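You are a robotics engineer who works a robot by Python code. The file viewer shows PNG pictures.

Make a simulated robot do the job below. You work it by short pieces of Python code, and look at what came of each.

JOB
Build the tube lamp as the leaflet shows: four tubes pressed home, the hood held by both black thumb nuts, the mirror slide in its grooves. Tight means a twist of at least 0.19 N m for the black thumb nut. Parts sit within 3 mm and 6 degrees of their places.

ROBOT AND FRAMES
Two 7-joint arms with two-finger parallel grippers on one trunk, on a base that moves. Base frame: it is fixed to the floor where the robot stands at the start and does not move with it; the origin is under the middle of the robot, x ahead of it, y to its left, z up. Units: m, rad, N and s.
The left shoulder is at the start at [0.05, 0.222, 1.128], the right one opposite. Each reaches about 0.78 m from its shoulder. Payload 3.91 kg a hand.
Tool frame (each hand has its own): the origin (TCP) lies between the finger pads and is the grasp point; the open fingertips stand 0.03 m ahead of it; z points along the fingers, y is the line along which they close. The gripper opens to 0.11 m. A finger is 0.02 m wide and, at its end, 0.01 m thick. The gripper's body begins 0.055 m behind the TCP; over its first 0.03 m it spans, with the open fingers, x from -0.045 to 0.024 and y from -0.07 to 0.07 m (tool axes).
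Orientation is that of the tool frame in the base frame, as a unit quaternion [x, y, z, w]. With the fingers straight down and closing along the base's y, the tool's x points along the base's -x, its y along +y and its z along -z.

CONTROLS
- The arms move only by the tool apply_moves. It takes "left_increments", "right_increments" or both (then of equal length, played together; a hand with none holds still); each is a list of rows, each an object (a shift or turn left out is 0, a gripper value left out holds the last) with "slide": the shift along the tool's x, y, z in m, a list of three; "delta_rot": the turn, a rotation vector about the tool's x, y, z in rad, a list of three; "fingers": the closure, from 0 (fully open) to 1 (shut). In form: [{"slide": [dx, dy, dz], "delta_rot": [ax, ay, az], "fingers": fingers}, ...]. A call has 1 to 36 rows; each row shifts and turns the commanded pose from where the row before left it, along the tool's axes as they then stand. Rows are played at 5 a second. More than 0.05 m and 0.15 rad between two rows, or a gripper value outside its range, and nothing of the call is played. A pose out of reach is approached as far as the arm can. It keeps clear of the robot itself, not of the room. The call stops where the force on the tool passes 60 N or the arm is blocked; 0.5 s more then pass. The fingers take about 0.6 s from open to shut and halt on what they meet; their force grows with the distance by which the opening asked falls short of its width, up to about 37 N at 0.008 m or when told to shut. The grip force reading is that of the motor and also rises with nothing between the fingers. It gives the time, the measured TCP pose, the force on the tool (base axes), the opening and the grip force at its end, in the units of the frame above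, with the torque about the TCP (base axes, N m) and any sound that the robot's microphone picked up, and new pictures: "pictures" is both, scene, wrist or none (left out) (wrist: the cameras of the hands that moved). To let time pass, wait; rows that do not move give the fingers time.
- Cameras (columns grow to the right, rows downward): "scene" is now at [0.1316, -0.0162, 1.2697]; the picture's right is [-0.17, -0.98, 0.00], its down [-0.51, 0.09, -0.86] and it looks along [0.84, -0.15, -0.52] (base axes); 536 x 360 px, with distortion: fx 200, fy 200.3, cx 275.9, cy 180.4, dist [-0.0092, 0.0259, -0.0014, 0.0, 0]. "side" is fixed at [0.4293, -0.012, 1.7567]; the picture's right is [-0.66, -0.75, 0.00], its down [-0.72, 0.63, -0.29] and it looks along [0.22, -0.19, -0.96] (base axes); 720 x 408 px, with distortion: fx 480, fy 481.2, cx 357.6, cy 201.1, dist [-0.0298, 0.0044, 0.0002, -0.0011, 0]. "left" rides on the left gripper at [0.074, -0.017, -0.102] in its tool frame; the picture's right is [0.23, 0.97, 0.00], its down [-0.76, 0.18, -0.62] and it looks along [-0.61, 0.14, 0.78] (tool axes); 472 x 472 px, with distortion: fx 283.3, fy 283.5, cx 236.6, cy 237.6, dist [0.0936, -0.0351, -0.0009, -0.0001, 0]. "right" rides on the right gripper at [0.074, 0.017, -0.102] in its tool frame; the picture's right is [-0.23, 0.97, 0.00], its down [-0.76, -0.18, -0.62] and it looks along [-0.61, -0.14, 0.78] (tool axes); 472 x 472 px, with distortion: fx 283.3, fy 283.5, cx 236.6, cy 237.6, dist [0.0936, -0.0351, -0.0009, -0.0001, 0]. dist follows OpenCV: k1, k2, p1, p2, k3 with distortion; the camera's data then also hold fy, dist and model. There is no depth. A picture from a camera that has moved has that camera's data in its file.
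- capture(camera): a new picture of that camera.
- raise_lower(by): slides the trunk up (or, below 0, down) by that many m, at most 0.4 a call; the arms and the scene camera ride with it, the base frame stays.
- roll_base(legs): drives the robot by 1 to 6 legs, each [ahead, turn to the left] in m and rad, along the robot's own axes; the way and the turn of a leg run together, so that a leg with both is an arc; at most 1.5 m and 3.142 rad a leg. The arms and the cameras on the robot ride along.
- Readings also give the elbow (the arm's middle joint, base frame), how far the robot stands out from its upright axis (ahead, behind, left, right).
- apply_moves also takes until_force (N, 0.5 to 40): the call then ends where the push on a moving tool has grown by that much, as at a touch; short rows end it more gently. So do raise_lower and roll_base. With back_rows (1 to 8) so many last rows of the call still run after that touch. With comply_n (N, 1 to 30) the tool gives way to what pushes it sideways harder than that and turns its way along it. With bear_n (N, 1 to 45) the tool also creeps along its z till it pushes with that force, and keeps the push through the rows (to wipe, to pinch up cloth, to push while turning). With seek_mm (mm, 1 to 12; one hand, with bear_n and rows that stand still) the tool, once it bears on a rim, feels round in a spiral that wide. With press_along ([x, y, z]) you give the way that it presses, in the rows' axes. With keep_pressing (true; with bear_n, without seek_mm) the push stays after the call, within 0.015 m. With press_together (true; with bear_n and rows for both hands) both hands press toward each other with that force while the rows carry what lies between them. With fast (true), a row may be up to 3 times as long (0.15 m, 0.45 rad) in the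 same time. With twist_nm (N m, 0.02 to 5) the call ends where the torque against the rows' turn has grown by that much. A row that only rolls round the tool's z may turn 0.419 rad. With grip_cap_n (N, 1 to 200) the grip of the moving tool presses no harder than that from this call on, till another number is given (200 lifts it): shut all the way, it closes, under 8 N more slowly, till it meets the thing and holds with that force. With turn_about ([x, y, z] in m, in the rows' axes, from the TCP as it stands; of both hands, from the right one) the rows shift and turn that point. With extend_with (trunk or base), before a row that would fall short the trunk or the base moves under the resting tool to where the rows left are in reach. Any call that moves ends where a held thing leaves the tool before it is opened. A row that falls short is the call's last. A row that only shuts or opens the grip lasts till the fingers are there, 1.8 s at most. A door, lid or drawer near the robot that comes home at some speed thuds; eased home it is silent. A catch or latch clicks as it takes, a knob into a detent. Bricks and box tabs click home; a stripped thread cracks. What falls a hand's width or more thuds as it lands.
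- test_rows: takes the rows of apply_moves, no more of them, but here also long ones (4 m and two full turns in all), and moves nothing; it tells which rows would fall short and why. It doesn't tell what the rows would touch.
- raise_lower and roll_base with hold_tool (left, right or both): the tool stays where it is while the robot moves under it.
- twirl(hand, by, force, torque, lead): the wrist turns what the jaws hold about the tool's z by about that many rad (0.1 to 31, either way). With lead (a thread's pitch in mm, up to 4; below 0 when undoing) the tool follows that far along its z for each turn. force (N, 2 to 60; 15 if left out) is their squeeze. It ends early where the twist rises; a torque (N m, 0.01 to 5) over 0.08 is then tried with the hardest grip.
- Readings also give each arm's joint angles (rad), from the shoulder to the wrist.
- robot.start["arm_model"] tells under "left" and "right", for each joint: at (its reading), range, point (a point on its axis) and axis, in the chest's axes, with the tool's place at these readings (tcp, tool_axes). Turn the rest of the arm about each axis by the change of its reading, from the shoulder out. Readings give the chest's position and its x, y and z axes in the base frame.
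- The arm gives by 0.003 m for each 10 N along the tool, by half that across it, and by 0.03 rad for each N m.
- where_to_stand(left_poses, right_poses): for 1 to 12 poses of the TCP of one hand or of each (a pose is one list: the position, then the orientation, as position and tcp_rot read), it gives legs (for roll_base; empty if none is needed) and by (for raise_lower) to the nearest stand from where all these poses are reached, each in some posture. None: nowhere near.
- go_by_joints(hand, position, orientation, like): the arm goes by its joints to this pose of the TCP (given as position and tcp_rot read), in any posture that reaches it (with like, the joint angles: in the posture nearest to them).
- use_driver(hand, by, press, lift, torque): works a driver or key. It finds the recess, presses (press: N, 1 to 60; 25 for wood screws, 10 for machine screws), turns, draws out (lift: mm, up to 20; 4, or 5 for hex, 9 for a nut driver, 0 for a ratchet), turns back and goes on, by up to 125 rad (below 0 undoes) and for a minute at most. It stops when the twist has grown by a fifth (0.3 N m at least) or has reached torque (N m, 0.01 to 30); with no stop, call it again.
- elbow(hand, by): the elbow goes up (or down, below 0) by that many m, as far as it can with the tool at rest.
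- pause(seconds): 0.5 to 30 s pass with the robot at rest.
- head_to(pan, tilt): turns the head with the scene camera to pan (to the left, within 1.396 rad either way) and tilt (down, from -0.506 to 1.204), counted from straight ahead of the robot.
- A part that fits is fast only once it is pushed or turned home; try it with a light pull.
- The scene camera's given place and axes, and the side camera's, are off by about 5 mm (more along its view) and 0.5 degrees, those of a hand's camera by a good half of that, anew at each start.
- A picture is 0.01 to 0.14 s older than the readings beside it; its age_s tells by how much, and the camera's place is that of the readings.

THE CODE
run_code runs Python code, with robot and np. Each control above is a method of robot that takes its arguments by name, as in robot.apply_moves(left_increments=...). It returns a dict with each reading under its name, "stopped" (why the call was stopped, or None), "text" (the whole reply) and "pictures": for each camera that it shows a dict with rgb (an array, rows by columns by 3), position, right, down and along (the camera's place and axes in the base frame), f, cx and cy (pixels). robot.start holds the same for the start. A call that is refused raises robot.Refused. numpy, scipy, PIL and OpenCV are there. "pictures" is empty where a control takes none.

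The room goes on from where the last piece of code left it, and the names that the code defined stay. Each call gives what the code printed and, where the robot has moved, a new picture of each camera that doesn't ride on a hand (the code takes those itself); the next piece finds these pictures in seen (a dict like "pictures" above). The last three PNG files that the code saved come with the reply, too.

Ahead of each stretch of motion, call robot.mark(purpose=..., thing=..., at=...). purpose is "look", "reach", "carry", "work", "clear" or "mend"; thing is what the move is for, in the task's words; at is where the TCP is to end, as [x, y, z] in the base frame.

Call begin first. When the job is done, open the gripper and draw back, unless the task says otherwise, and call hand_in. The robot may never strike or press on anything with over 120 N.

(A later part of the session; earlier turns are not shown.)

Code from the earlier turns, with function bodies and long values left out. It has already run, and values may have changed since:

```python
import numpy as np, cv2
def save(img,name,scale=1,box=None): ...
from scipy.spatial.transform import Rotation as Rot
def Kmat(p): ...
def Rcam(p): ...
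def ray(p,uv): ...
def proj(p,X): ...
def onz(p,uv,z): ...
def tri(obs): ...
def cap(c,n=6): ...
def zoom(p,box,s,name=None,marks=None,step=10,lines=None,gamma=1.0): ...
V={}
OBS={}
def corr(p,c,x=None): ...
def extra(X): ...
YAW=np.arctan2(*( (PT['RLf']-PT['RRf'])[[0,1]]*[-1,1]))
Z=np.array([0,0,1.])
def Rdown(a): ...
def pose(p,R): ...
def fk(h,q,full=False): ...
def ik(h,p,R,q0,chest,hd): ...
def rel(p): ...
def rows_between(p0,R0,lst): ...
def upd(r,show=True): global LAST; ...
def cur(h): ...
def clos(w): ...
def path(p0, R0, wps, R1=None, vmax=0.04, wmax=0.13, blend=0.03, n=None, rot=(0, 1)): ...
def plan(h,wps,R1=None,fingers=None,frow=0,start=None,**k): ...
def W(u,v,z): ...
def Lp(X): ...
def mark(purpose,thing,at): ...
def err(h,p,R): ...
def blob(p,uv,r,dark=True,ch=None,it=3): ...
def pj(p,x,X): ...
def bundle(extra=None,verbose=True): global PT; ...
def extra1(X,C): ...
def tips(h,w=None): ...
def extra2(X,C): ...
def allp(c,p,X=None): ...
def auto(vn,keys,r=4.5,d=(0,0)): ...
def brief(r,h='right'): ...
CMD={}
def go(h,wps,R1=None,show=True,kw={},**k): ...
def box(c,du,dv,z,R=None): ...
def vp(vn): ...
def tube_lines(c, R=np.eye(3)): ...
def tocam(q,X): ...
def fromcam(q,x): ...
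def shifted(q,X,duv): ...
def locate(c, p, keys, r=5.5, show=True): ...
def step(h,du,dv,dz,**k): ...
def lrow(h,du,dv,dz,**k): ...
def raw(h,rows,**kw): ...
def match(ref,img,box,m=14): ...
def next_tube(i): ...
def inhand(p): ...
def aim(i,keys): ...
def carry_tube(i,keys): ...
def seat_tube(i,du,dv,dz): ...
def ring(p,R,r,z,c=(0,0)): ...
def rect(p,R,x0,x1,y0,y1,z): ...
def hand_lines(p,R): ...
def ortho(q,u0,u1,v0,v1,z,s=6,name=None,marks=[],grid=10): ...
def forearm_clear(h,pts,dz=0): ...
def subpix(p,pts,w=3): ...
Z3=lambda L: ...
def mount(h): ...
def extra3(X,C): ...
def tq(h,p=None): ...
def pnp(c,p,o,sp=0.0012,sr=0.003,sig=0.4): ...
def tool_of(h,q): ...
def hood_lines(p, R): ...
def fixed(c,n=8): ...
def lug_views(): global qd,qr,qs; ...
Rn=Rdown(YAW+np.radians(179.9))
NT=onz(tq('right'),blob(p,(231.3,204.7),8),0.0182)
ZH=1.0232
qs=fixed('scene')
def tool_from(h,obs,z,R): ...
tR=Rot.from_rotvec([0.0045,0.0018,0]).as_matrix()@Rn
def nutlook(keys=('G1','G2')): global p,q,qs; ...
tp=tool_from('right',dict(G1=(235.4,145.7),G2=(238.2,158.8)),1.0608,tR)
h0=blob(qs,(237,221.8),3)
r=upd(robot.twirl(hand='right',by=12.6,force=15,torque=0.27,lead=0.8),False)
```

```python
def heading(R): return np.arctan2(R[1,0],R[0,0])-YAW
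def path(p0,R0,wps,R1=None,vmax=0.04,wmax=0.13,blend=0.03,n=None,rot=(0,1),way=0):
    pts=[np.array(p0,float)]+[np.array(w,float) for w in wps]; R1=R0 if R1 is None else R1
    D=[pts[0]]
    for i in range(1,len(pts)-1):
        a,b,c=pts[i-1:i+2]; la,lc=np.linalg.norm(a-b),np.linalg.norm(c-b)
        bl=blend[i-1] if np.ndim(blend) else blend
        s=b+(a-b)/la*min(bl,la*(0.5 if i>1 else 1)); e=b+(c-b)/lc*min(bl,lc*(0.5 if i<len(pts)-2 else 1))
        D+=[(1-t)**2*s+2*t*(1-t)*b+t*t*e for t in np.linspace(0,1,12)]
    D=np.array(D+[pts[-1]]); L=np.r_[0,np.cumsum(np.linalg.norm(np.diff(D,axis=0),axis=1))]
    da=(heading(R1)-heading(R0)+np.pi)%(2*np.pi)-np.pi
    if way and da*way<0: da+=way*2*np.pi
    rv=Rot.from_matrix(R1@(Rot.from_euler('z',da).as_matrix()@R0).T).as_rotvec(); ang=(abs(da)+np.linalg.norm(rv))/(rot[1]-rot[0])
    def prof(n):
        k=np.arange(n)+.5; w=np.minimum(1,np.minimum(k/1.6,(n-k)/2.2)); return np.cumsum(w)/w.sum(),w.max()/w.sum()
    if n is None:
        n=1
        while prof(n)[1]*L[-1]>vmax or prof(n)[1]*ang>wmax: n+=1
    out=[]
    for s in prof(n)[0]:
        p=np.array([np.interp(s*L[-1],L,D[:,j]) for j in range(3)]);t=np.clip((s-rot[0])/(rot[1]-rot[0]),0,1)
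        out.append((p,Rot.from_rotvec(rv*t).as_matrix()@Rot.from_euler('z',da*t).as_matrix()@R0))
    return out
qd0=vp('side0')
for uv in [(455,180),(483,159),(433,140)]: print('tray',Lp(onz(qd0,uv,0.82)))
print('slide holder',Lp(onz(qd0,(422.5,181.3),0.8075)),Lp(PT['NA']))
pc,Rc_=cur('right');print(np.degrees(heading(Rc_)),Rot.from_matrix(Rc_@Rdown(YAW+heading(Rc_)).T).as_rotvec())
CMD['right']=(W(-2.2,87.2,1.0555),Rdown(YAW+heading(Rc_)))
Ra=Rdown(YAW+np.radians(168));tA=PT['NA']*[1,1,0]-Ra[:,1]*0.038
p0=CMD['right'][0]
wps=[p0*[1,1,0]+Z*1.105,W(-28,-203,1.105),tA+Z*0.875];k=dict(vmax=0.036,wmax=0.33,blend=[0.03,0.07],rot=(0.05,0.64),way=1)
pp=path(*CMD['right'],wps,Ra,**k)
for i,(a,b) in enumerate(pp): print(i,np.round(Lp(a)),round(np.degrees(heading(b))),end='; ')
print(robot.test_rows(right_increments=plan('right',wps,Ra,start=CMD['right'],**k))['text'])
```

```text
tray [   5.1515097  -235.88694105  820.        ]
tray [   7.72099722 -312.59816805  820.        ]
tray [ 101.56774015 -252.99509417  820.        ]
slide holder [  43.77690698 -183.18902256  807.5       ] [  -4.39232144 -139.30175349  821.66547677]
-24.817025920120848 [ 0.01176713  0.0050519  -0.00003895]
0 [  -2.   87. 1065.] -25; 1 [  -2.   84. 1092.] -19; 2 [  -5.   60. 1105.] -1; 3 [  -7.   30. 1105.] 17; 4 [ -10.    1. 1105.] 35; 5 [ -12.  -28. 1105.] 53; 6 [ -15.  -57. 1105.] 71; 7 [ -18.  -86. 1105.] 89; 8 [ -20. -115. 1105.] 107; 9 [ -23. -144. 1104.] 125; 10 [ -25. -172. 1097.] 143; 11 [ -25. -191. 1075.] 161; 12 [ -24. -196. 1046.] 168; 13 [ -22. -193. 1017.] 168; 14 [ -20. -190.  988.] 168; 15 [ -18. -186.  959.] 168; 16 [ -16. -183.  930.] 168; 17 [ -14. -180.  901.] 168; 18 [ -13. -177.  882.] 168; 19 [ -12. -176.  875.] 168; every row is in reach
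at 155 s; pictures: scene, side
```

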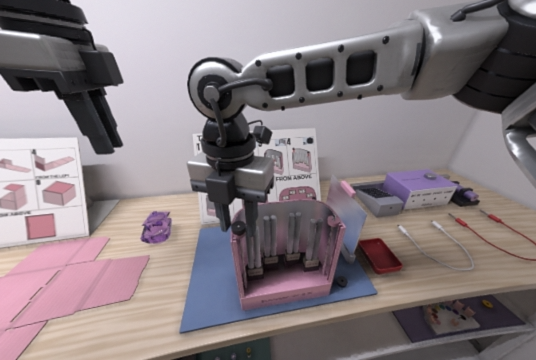

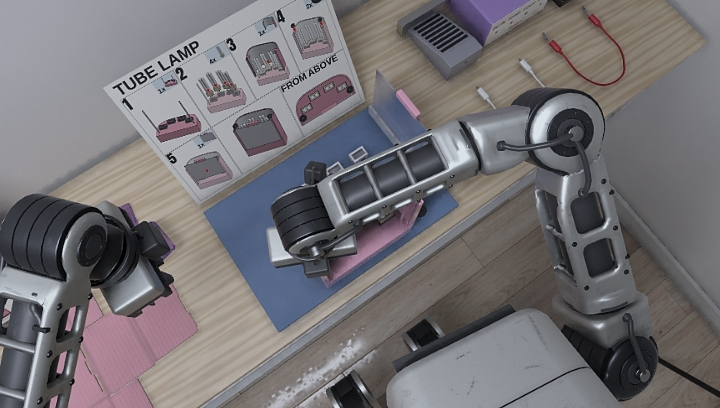

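```python
CMD['right']=(CMD['right'][0],Rot.from_rotvec([0.009,0.004,0]).as_matrix()@CMD['right'][1])
wps[-1]=W(-14,-181,0.895);k.update(rot=(0.05,0.66))
mark('reach','black thumb nut',wps[-1])
r=go('right',wps,Ra,fingers=0,frow=7,kw=dict(fast=True),**k);print(r['right_joint angles'])
p=cap('right');V['rightNA']=('right',p)
zoom(p,(0,0,472,330),3,'a.png',allp('right',p,[PT[k] for k in ['NA','FR','MR','SLn']+['H%d'%i for i in range(16)]]),step=20);
qs=fixed('scene');zoom(qs,(220,160,440,330),6,'b.png');
pl=cap('left');zoom(pl,(100,225,180,290),12,'c.png',gamma=0.6);
```

```text
t 159.1 stop None pos [ -12.1 -178.3  893.6] F [0.0, 0.9, -0.1] M [-0.02, -0.01, 0.01] w 0.1104 g 0.0 []
right lamp [ -12.1 -178.3  893.6] err mm [ 2.15  2.47 -1.4 ] mrad [2.9 5.6 1.5]
[1.504, 1.152, -1.656, 2.101, -1.66, 1.459, -1.983]
at 159 s; pictures: scene, side, a.png, b.png, c.png
```

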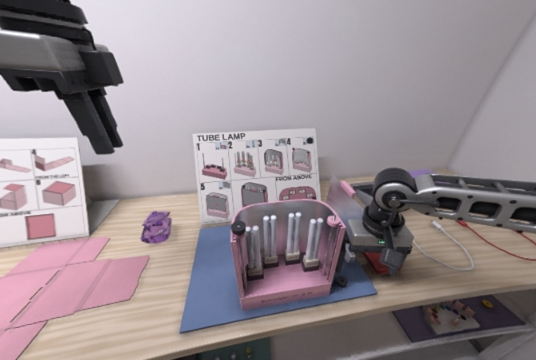

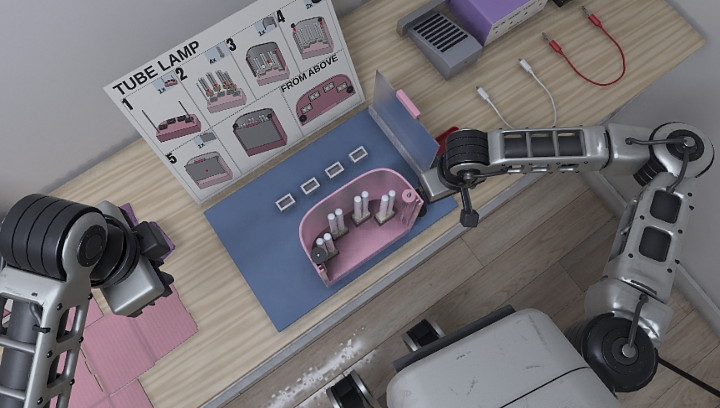

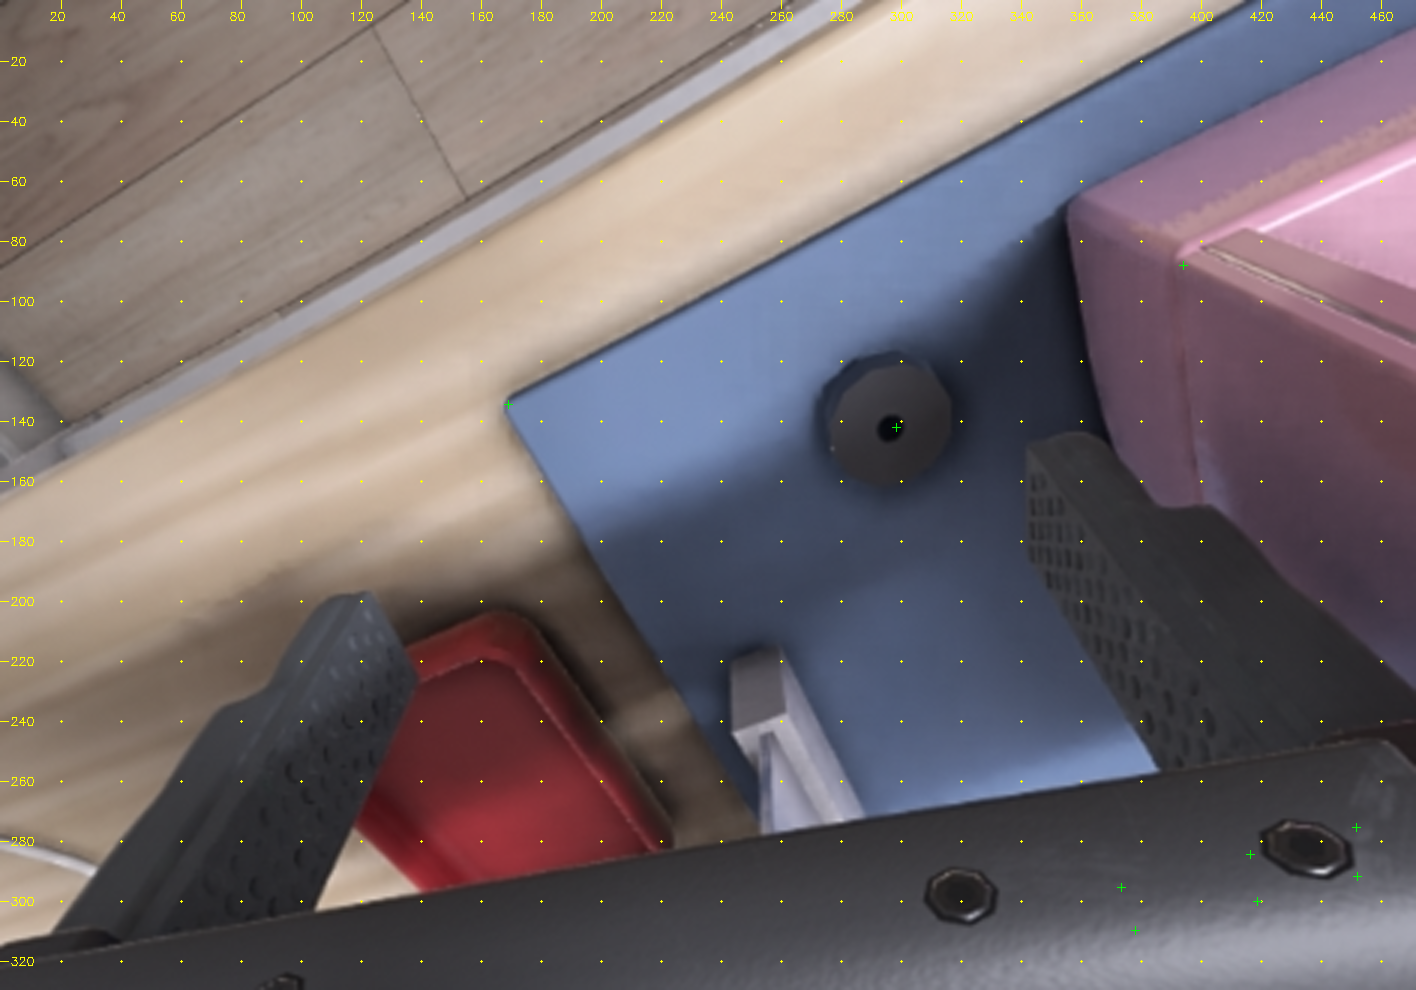

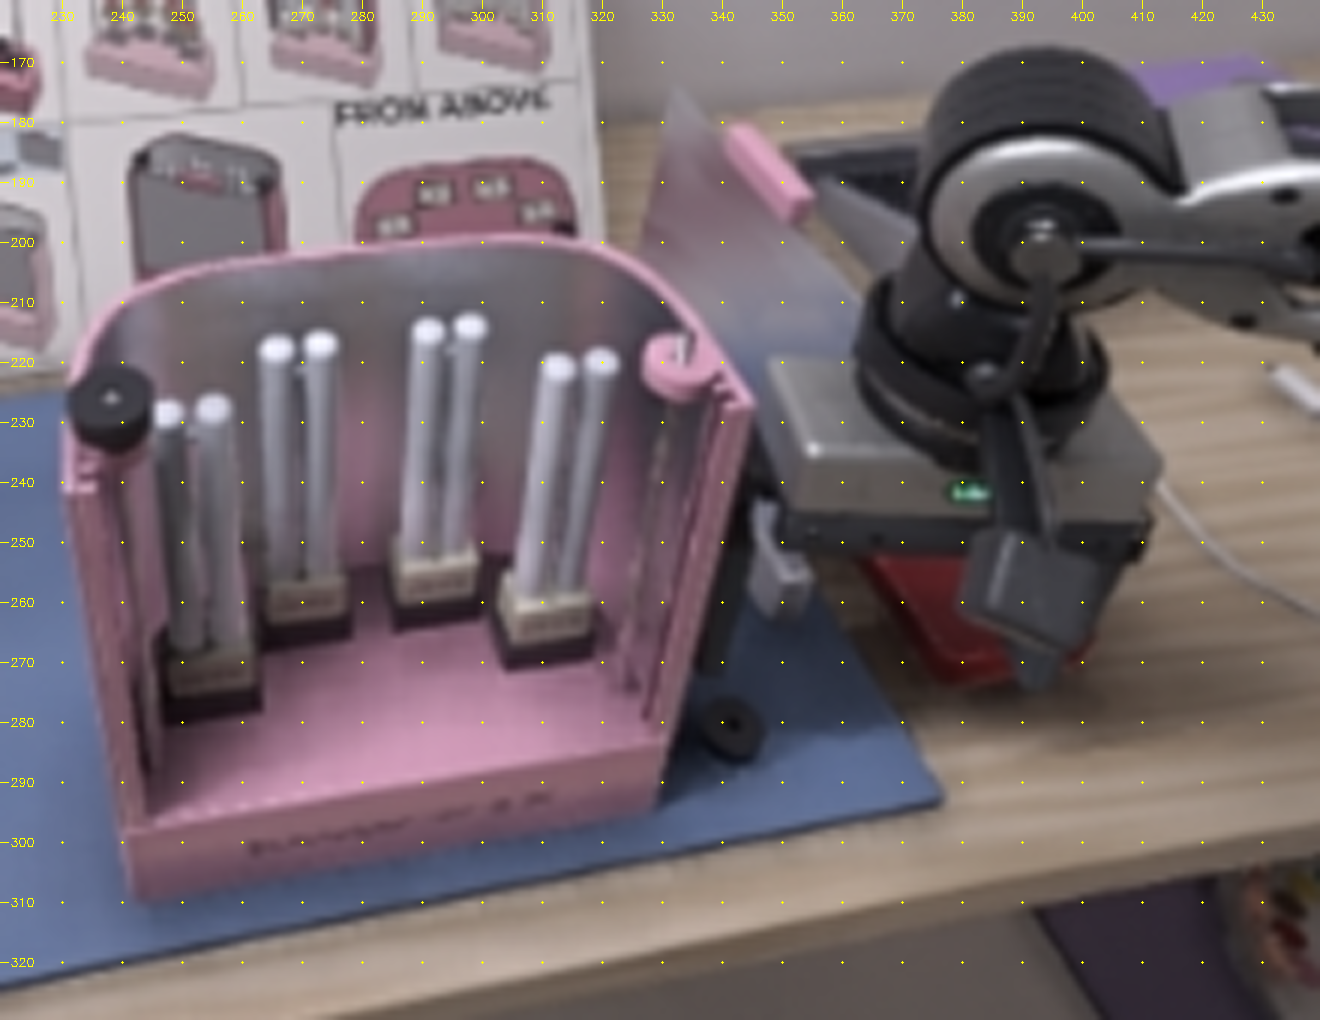

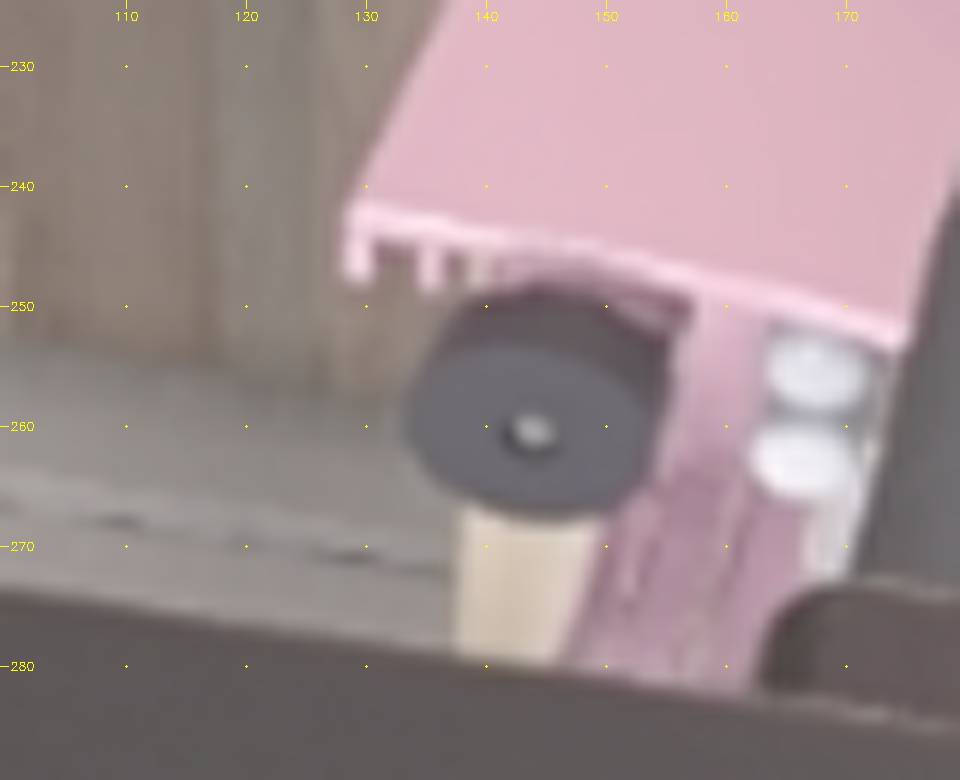

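```python
o=dict(NA=blob(p,(296.3,142.3),7),MR=(167.5,134.7))
q=pnp('right',p,o,sp=0.0008,sr=0.002);tp,tR=tool_of('right',q)
print(Lp(tp),Lp(tool_of('right',corr(p,'right'))[0]),Rot.from_matrix(tR@Ra.T).as_rotvec()*1000,tR.T@(PT['NA']-tp)*1000)
CMD['right']=(tp,Rot.from_rotvec([0.002,0.004,0.001]).as_matrix()@Ra)
tgt=tA+Z*0.8412
mark('reach','black thumb nut',tgt)
r=go('right',[tgt+Z*0.03,tgt],Ra,vmax=0.016,blend=0.01)
p=cap('right');V['rightNA2']=('right',p)
zoom(p,(0,0,472,330),3,'a.png',allp('right',p,[PT[k] for k in ['NA','FR','MR']]),step=20,gamma=0.7);
```

```text
view corr [ 0.9 -0.1 -0.2  0.2  0.9  0.2] rms 0.06
[ -12.20912848 -179.79324254  893.65054824] [ -12.44609818 -180.76842807  893.54625092] [5.62729114 5.35486361 5.09790561] [ 0.07067351 40.96786308 72.13974545]
t 160.7 stop None pos [ -13.  -175.8  841.9] F [-0.2, 0.0, 0.4] M [0.0, 0.0, 0.0] w 0.1104 g 0.0 []
right lamp [ -13.  -175.8  841.9] err mm [-0.62  0.75  0.7 ] mrad [ 3.6 -2.6  1.5]
at 161 s; pictures: scene, side, a.png
```

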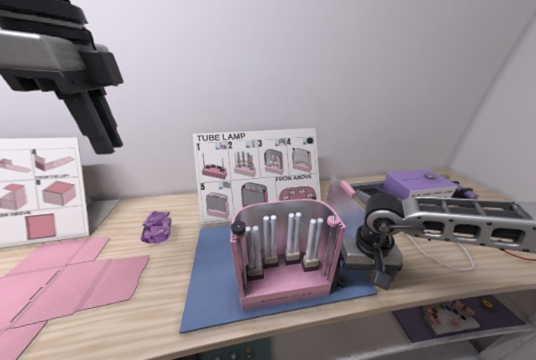

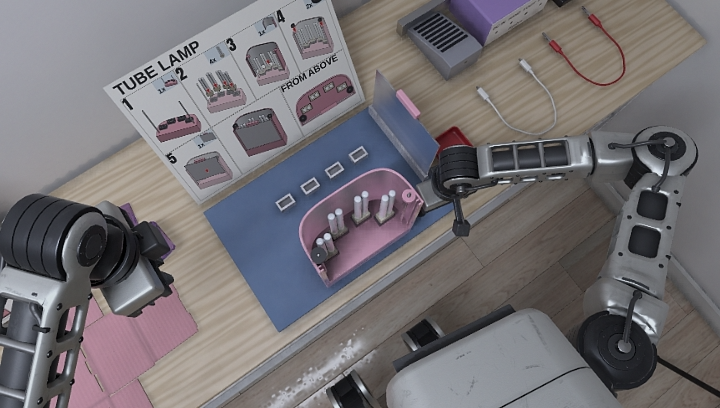

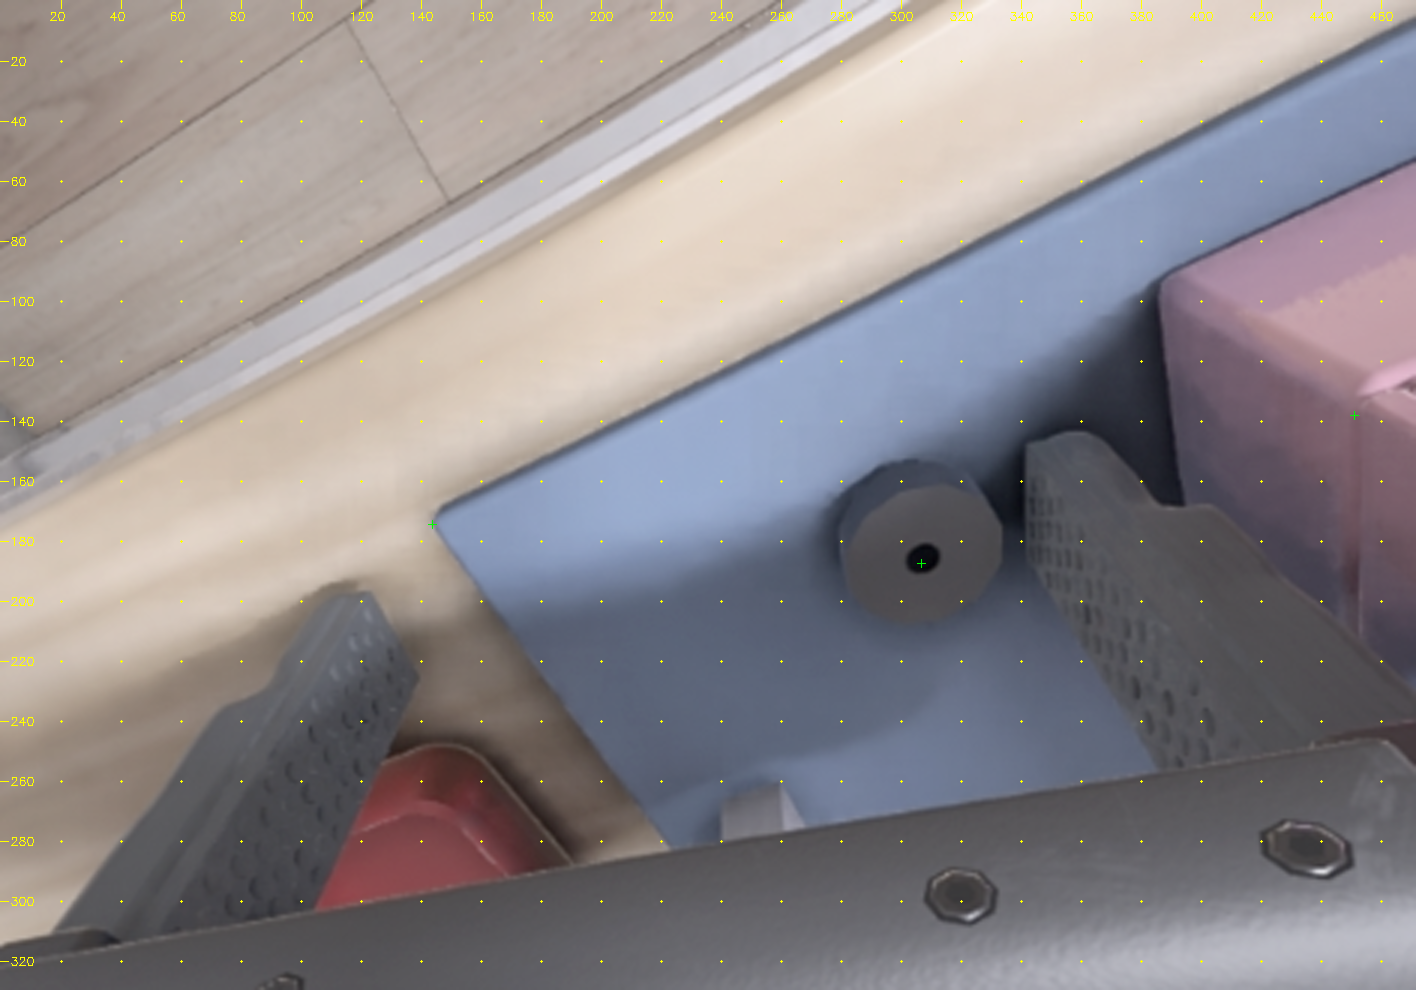

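```python
print('nut in tool',onz(tq('right'),blob(p,(307.3,186),8),0.0198)*1000)
r=raw('right',[dict(fingers=clos(0.030))],grip_cap_n=7)
p=cap('right');uv=blob(p,(238,201),9);print(uv,'nut in tool',onz(tq('right'),uv,0.0198)*1000)
zoom(p,(120,110,340,280),6,'a.png',[uv],gamma=0.7);
```

```text
nut in tool [-0.20966215 37.44457176 19.8       ]
t 165.9 stop None pos [ -13.  -175.9  842.3] F [-0.7, 1.1, -0.8] M [0.03, -0.01, 0.0] w 0.0321 g 0.1 []
(241.74, 203.03) nut in tool [-2.21619887  5.07887211 19.8       ]
at 166 s; pictures: scene, side, a.png
```

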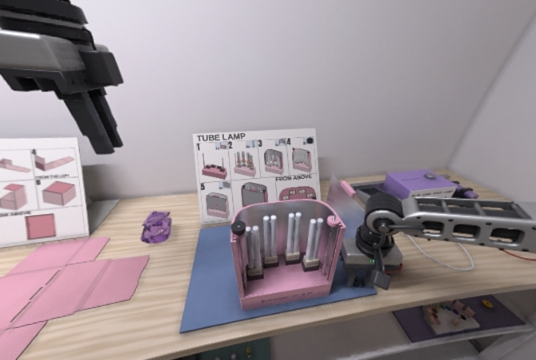

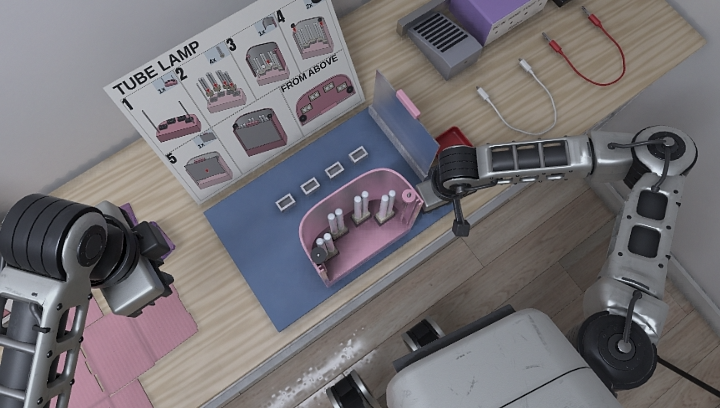

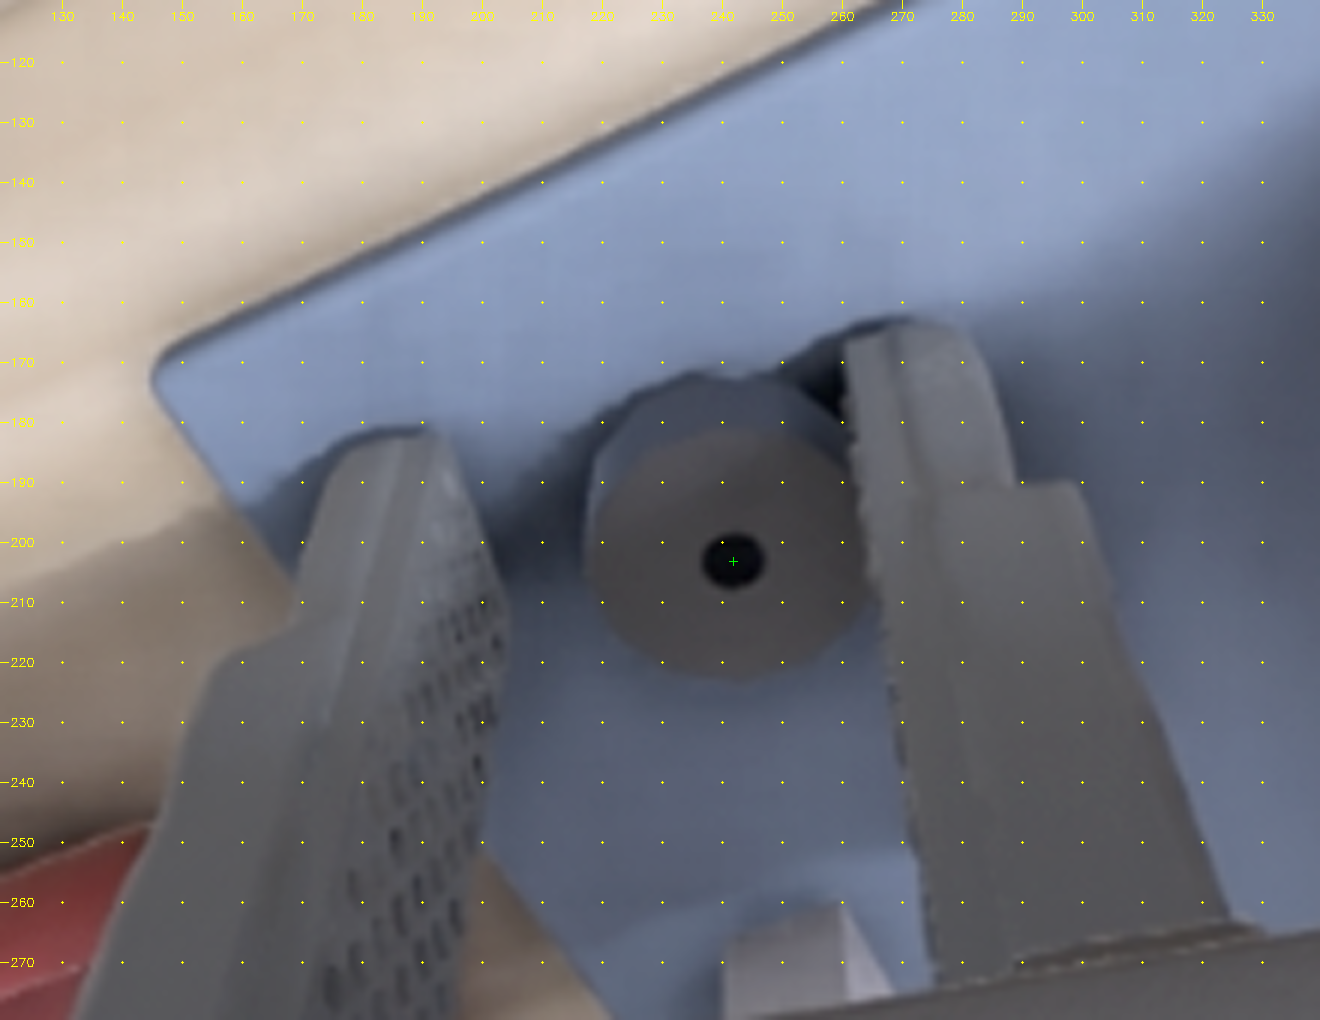

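```python
r=raw('right',[dict(slide=[-0.0018,0.004,0.0007]),dict(fingers=1)],grip_cap_n=25)
p=cap('right');uv=blob(p,(231,202),9);print(uv,'nut in tool',onz(tq('right'),uv,0.019)*1000)
zoom(p,(120,110,340,280),6,'c.png',[uv],gamma=0.7);
q=pnp('right',p,dict(MR=tuple(np.array([144.7,173.3])+match(V['rightNA2'][1]['rgb'],p['rgb'],(135,150,165,182),14)[0])),sp=0.0008,sr=0.002);tp,tR=tool_of('right',q);print(Lp(tp))
assert 0.019<r['right_width']<0.027
CMD['right']=((tp+cur('right')[0])/2,Rot.from_rotvec([0.002,-0.001,0.001]).as_matrix()@Ra)
tgt=PT['RRt']*[1,1,0]+Z*1.098
wps=[W(-18,-172,1.118),tgt+Z*0.02,tgt]
mark('carry','black thumb nut',tgt)
r=go('right',wps,Rn,vmax=0.038,blend=[0.045,0.02],rot=(0.5,1))
p=cap('right');V['rightN2']=('right',p)
zoom(p,(0,0,472,330),3,'a.png',allp('right',p,[PT[k] for k in ['RLt','RRt','FL','FR','MR','SLn','G1','G2']]),step=20);
zoom(p,(170,110,290,230),9,'b.png',gamma=0.7);
```

```text
t 166.8 stop None pos [ -10.1 -172.4  841.5] F [0.2, 1.1, 0.1] M [0.01, 0.05, -0.01] w 0.0226 g 22.9 []
(231.2, 202.62) nut in tool [-0.2862161   0.14171155 19.        ]
view corr [-0.3 -0.2 -0.1  0.2 -0.3  0. ] rms 0.01
[ -10.62335749 -173.10014577  841.67073973]
t 169.6 stop None pos [  -3.8  -85.6 1096.8] F [0.9, -0.1, -0.4] M [0.02, 0.0, 0.06] w 0.0226 g 23.0 []
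right lamp [  -3.8  -85.6 1096.8] err mm [-1.64 -0.36 -1.2 ] mrad [ 1.9 -2.1 -1. ]
at 170 s; pictures: scene, side, c.png, a.png, b.png
```

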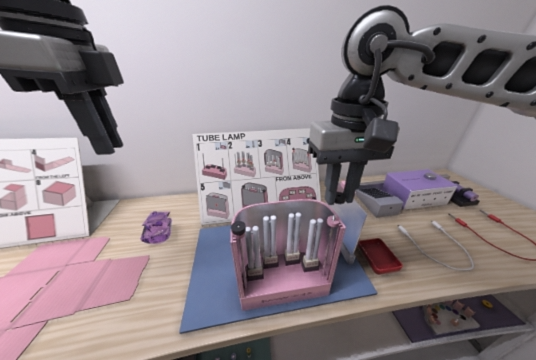

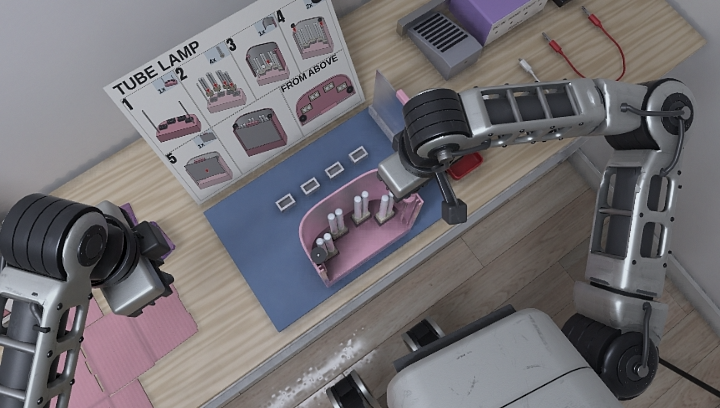

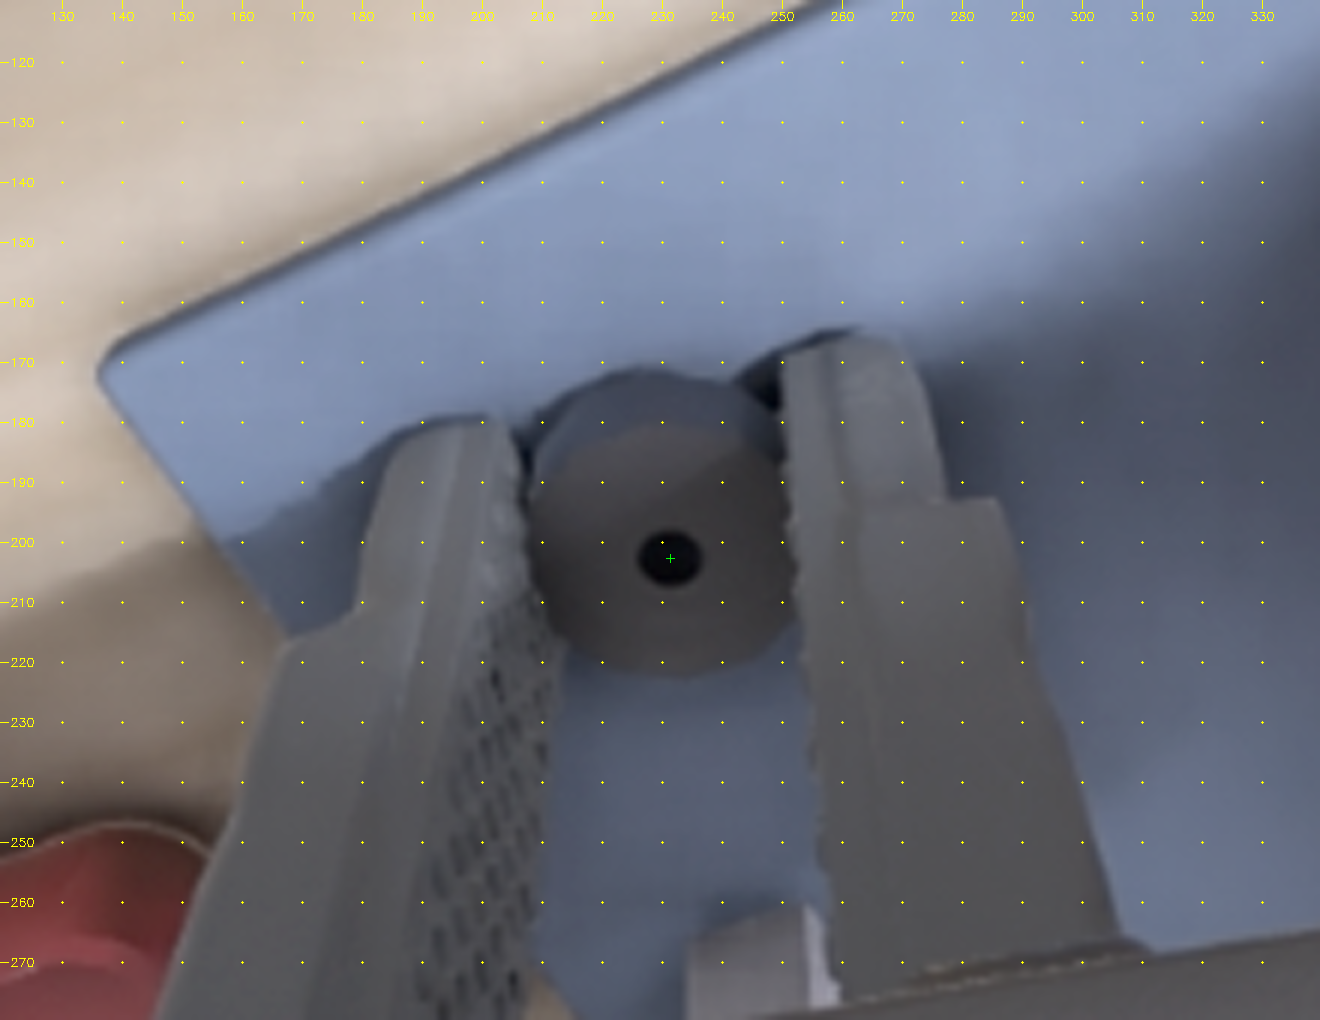

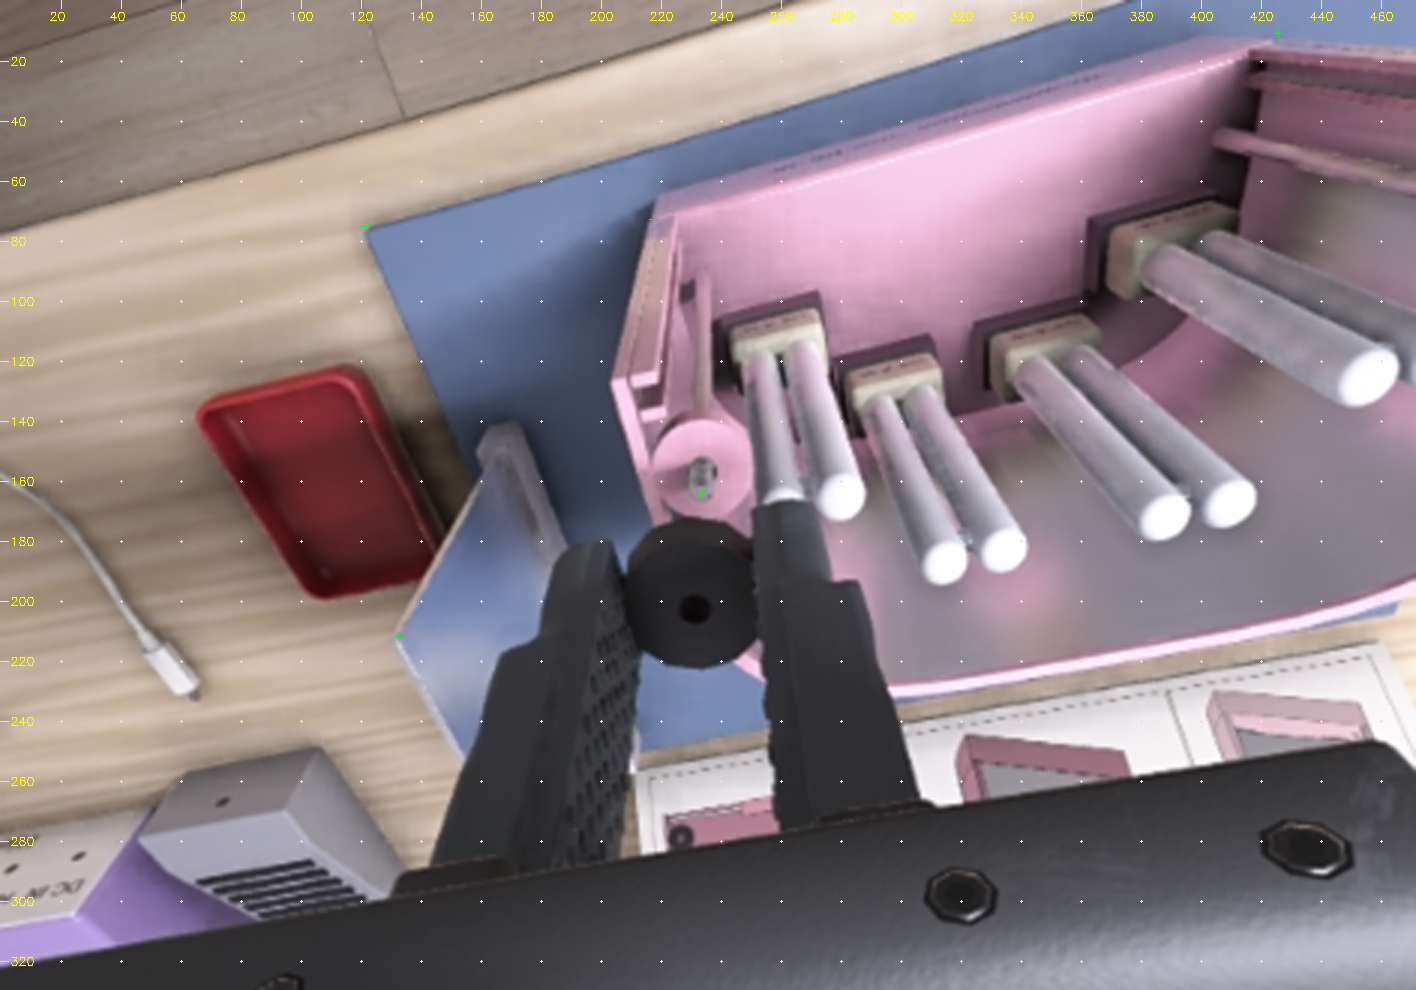

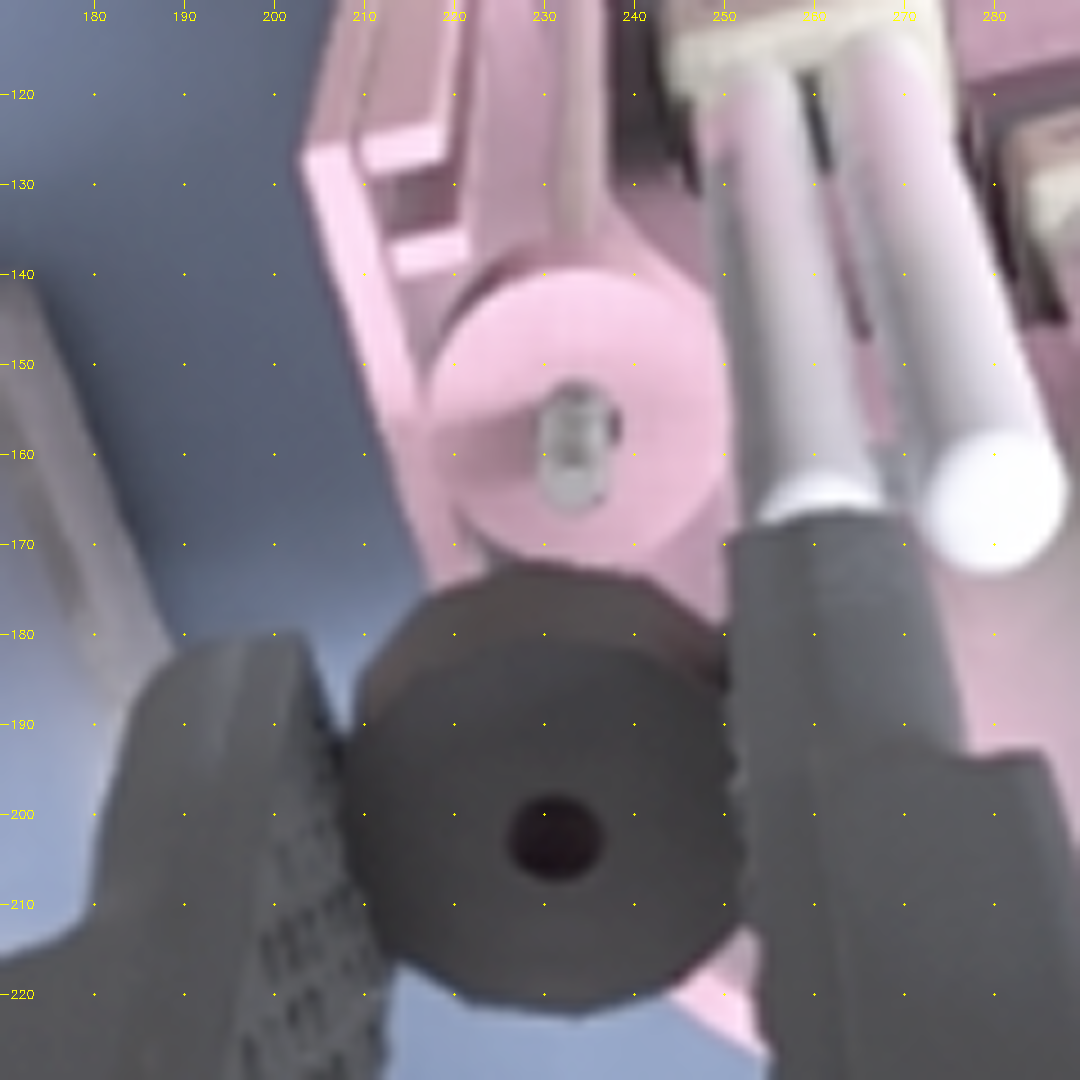

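```python
NT=onz(tq('right'),blob(p,(231.3,202.7),8),0.0195);print('nut in tool',NT*1000)
OBS['rightN2']=dict(RRt=(233.3,163.8),MR=(121.7,76.7),SLn=(131.3,212.7))
q=pnp('right',p,OBS['rightN2'],sp=0.0008,sr=0.002);tp,tR=tool_of('right',q);qN2=q
nb=tp+tR@(NT+[0,0,0.014]);print(Lp(tp),'nut bottom',Lp(nb),'rod',Lp(PT['RRt']),Rot.from_matrix(tR@Rn.T).as_rotvec()*1000)
PT['G3']=onz(q,(214.2,126.1),ZH);PT['G4']=onz(q,(217.3,137.6),ZH);print(Lp(PT['G3']),Lp(PT['G4']),Lp(onz(q,(233.7,156.6),ZH)))
d=Lp(PT['RRt'])-Lp(nb)
mark('carry','black thumb nut',PT['RRt']*[1,1,0]+Z*1.060)
r=step('right',d[0]-0.2,d[1],-25.5,n=3)
p=cap('right');q=corr(p,'right')
zoom(p,(170,120,290,240),9,'a.png',marks=[proj(q,PT[k])[0] for k in ['G3','G4']],gamma=0.8);print(Lp(tool_of('right',q)[0]))
```

```text
nut in tool [-0.63969289  0.0640233  19.5       ]
view corr [ 0.4  0.5  0.2  4.2 -0.1  0.4] rms 0.49
[  -2.45952857  -86.08695374 1096.85239552] nut bottom [  -1.88472595  -85.97808022 1063.35133502] rod [  -2.2191691   -85.09986735 1034.0222212 ] [1.55604972 1.78491226 0.67711649]
[ -23.235623   -91.6228357 1023.2      ] [ -16.35726161  -91.67177923 1023.2       ] [  -2.44402906  -84.73031966 1023.2       ]
t 170.7 stop None pos [  -4.3  -85.  1073.1] F [-0.3, -0.3, 0.1] M [0.0, 0.02, -0.06] w 0.0226 g 22.6 []
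right lamp [  -4.3  -85.  1073.1] err mm [-1.6  -0.59  0.6 ] mrad [-0.2 -4.  -1. ]
[  -3.26337477  -85.45761584 1071.98277949]
at 171 s; pictures: scene, side, a.png
```

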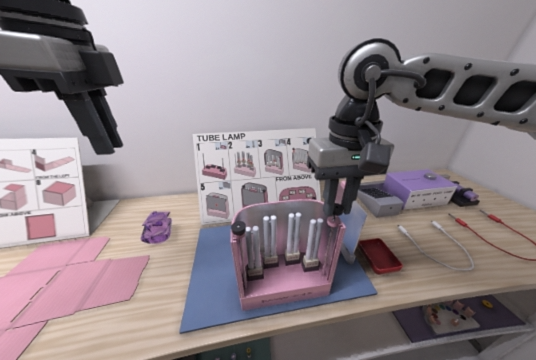

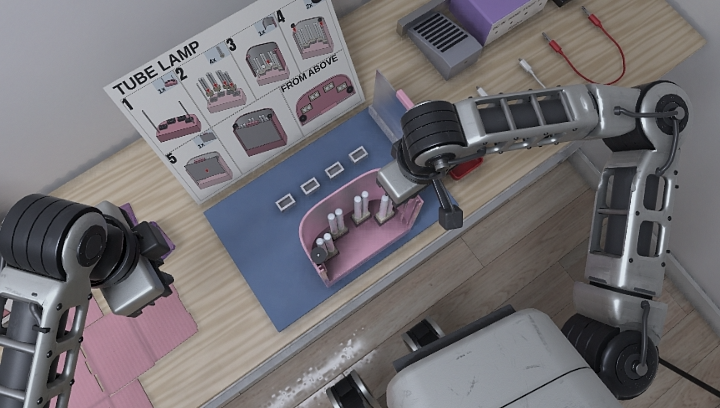

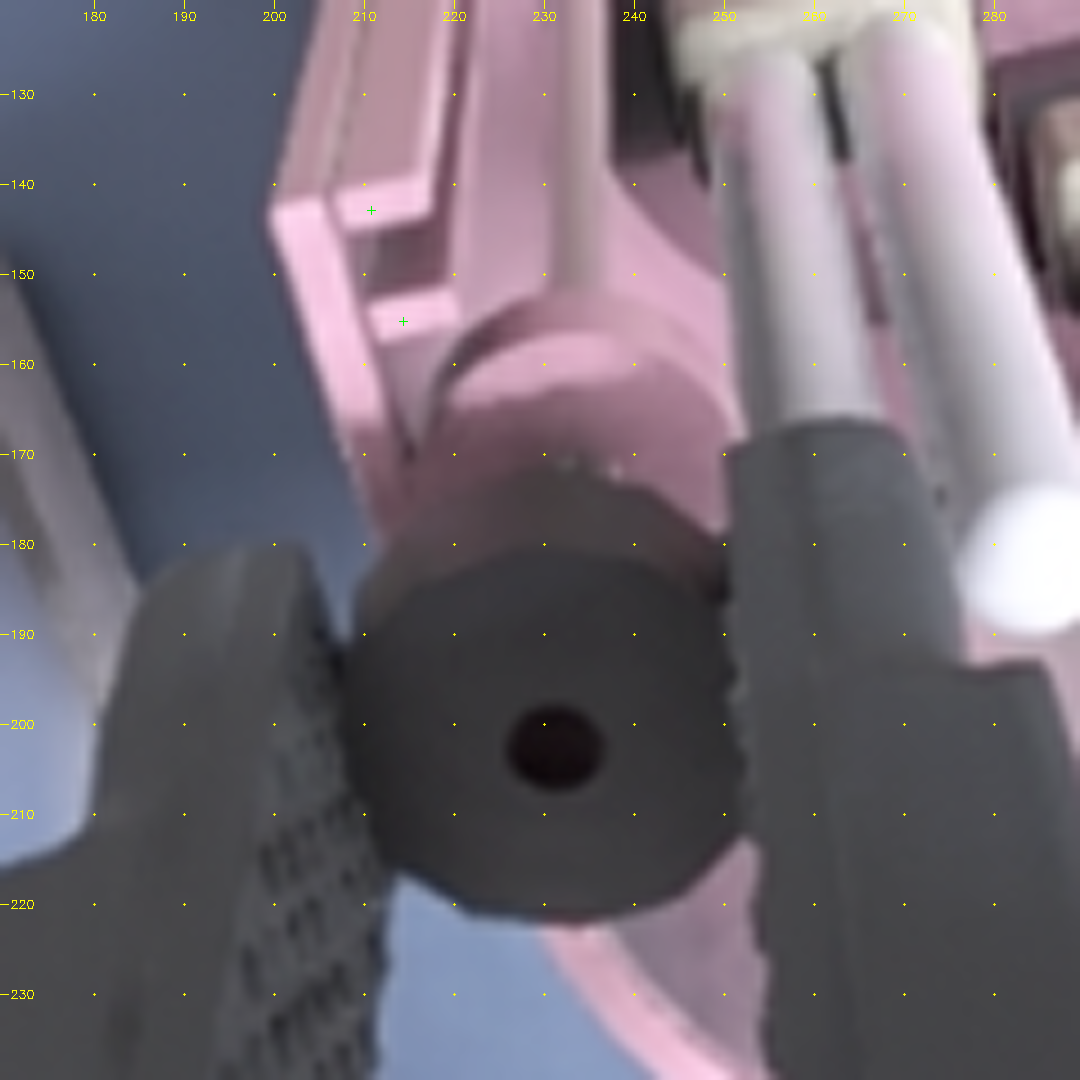

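```python
tR=Rot.from_rotvec([0.0005,-0.001,0]).as_matrix()@Rn
tp=tool_from('right',dict(G3=(211.9,142.1),G4=(215.4,154.6)),1.0721,tR);nb=tp+tR@(NT+[0,0,0.014]);d=Lp(PT['RRt'])-Lp(nb);print(Lp(nb),d)
assert np.abs(d[:2]).max()<2
r=raw('right',[lrow('right',d[0]*0.7,d[1]*0.7,-1.5)]+[lrow('right',0,0,-1.5)]*8,until_force=3.5)
nutlook(('G3','G4'))
```

```text
[  -2.27041768  -85.99376106 1038.60066147] [ 0.05124858  0.89389371 -4.57844027]
t 172.1 stop stopped in row 5 (right hand): the force on the tool changed by as much as was asked; the commanded pose now lies on the row's line, as far along as the tool got pos [  -3.9  -82.5 1068.9] F [-0.2, -0.2, 0.3] M [-0.02, 0.02, -0.02] w 0.0226 g 22.0 ["stopped in row 5 (right hand): the force on the tool changed by as much as was asked; the commanded pose now lies on the row's line, as far along as the tool got"]
cam tool [  -2.5  -83.4 1067.2]
at 172 s; pictures: scene, side, a.png
```

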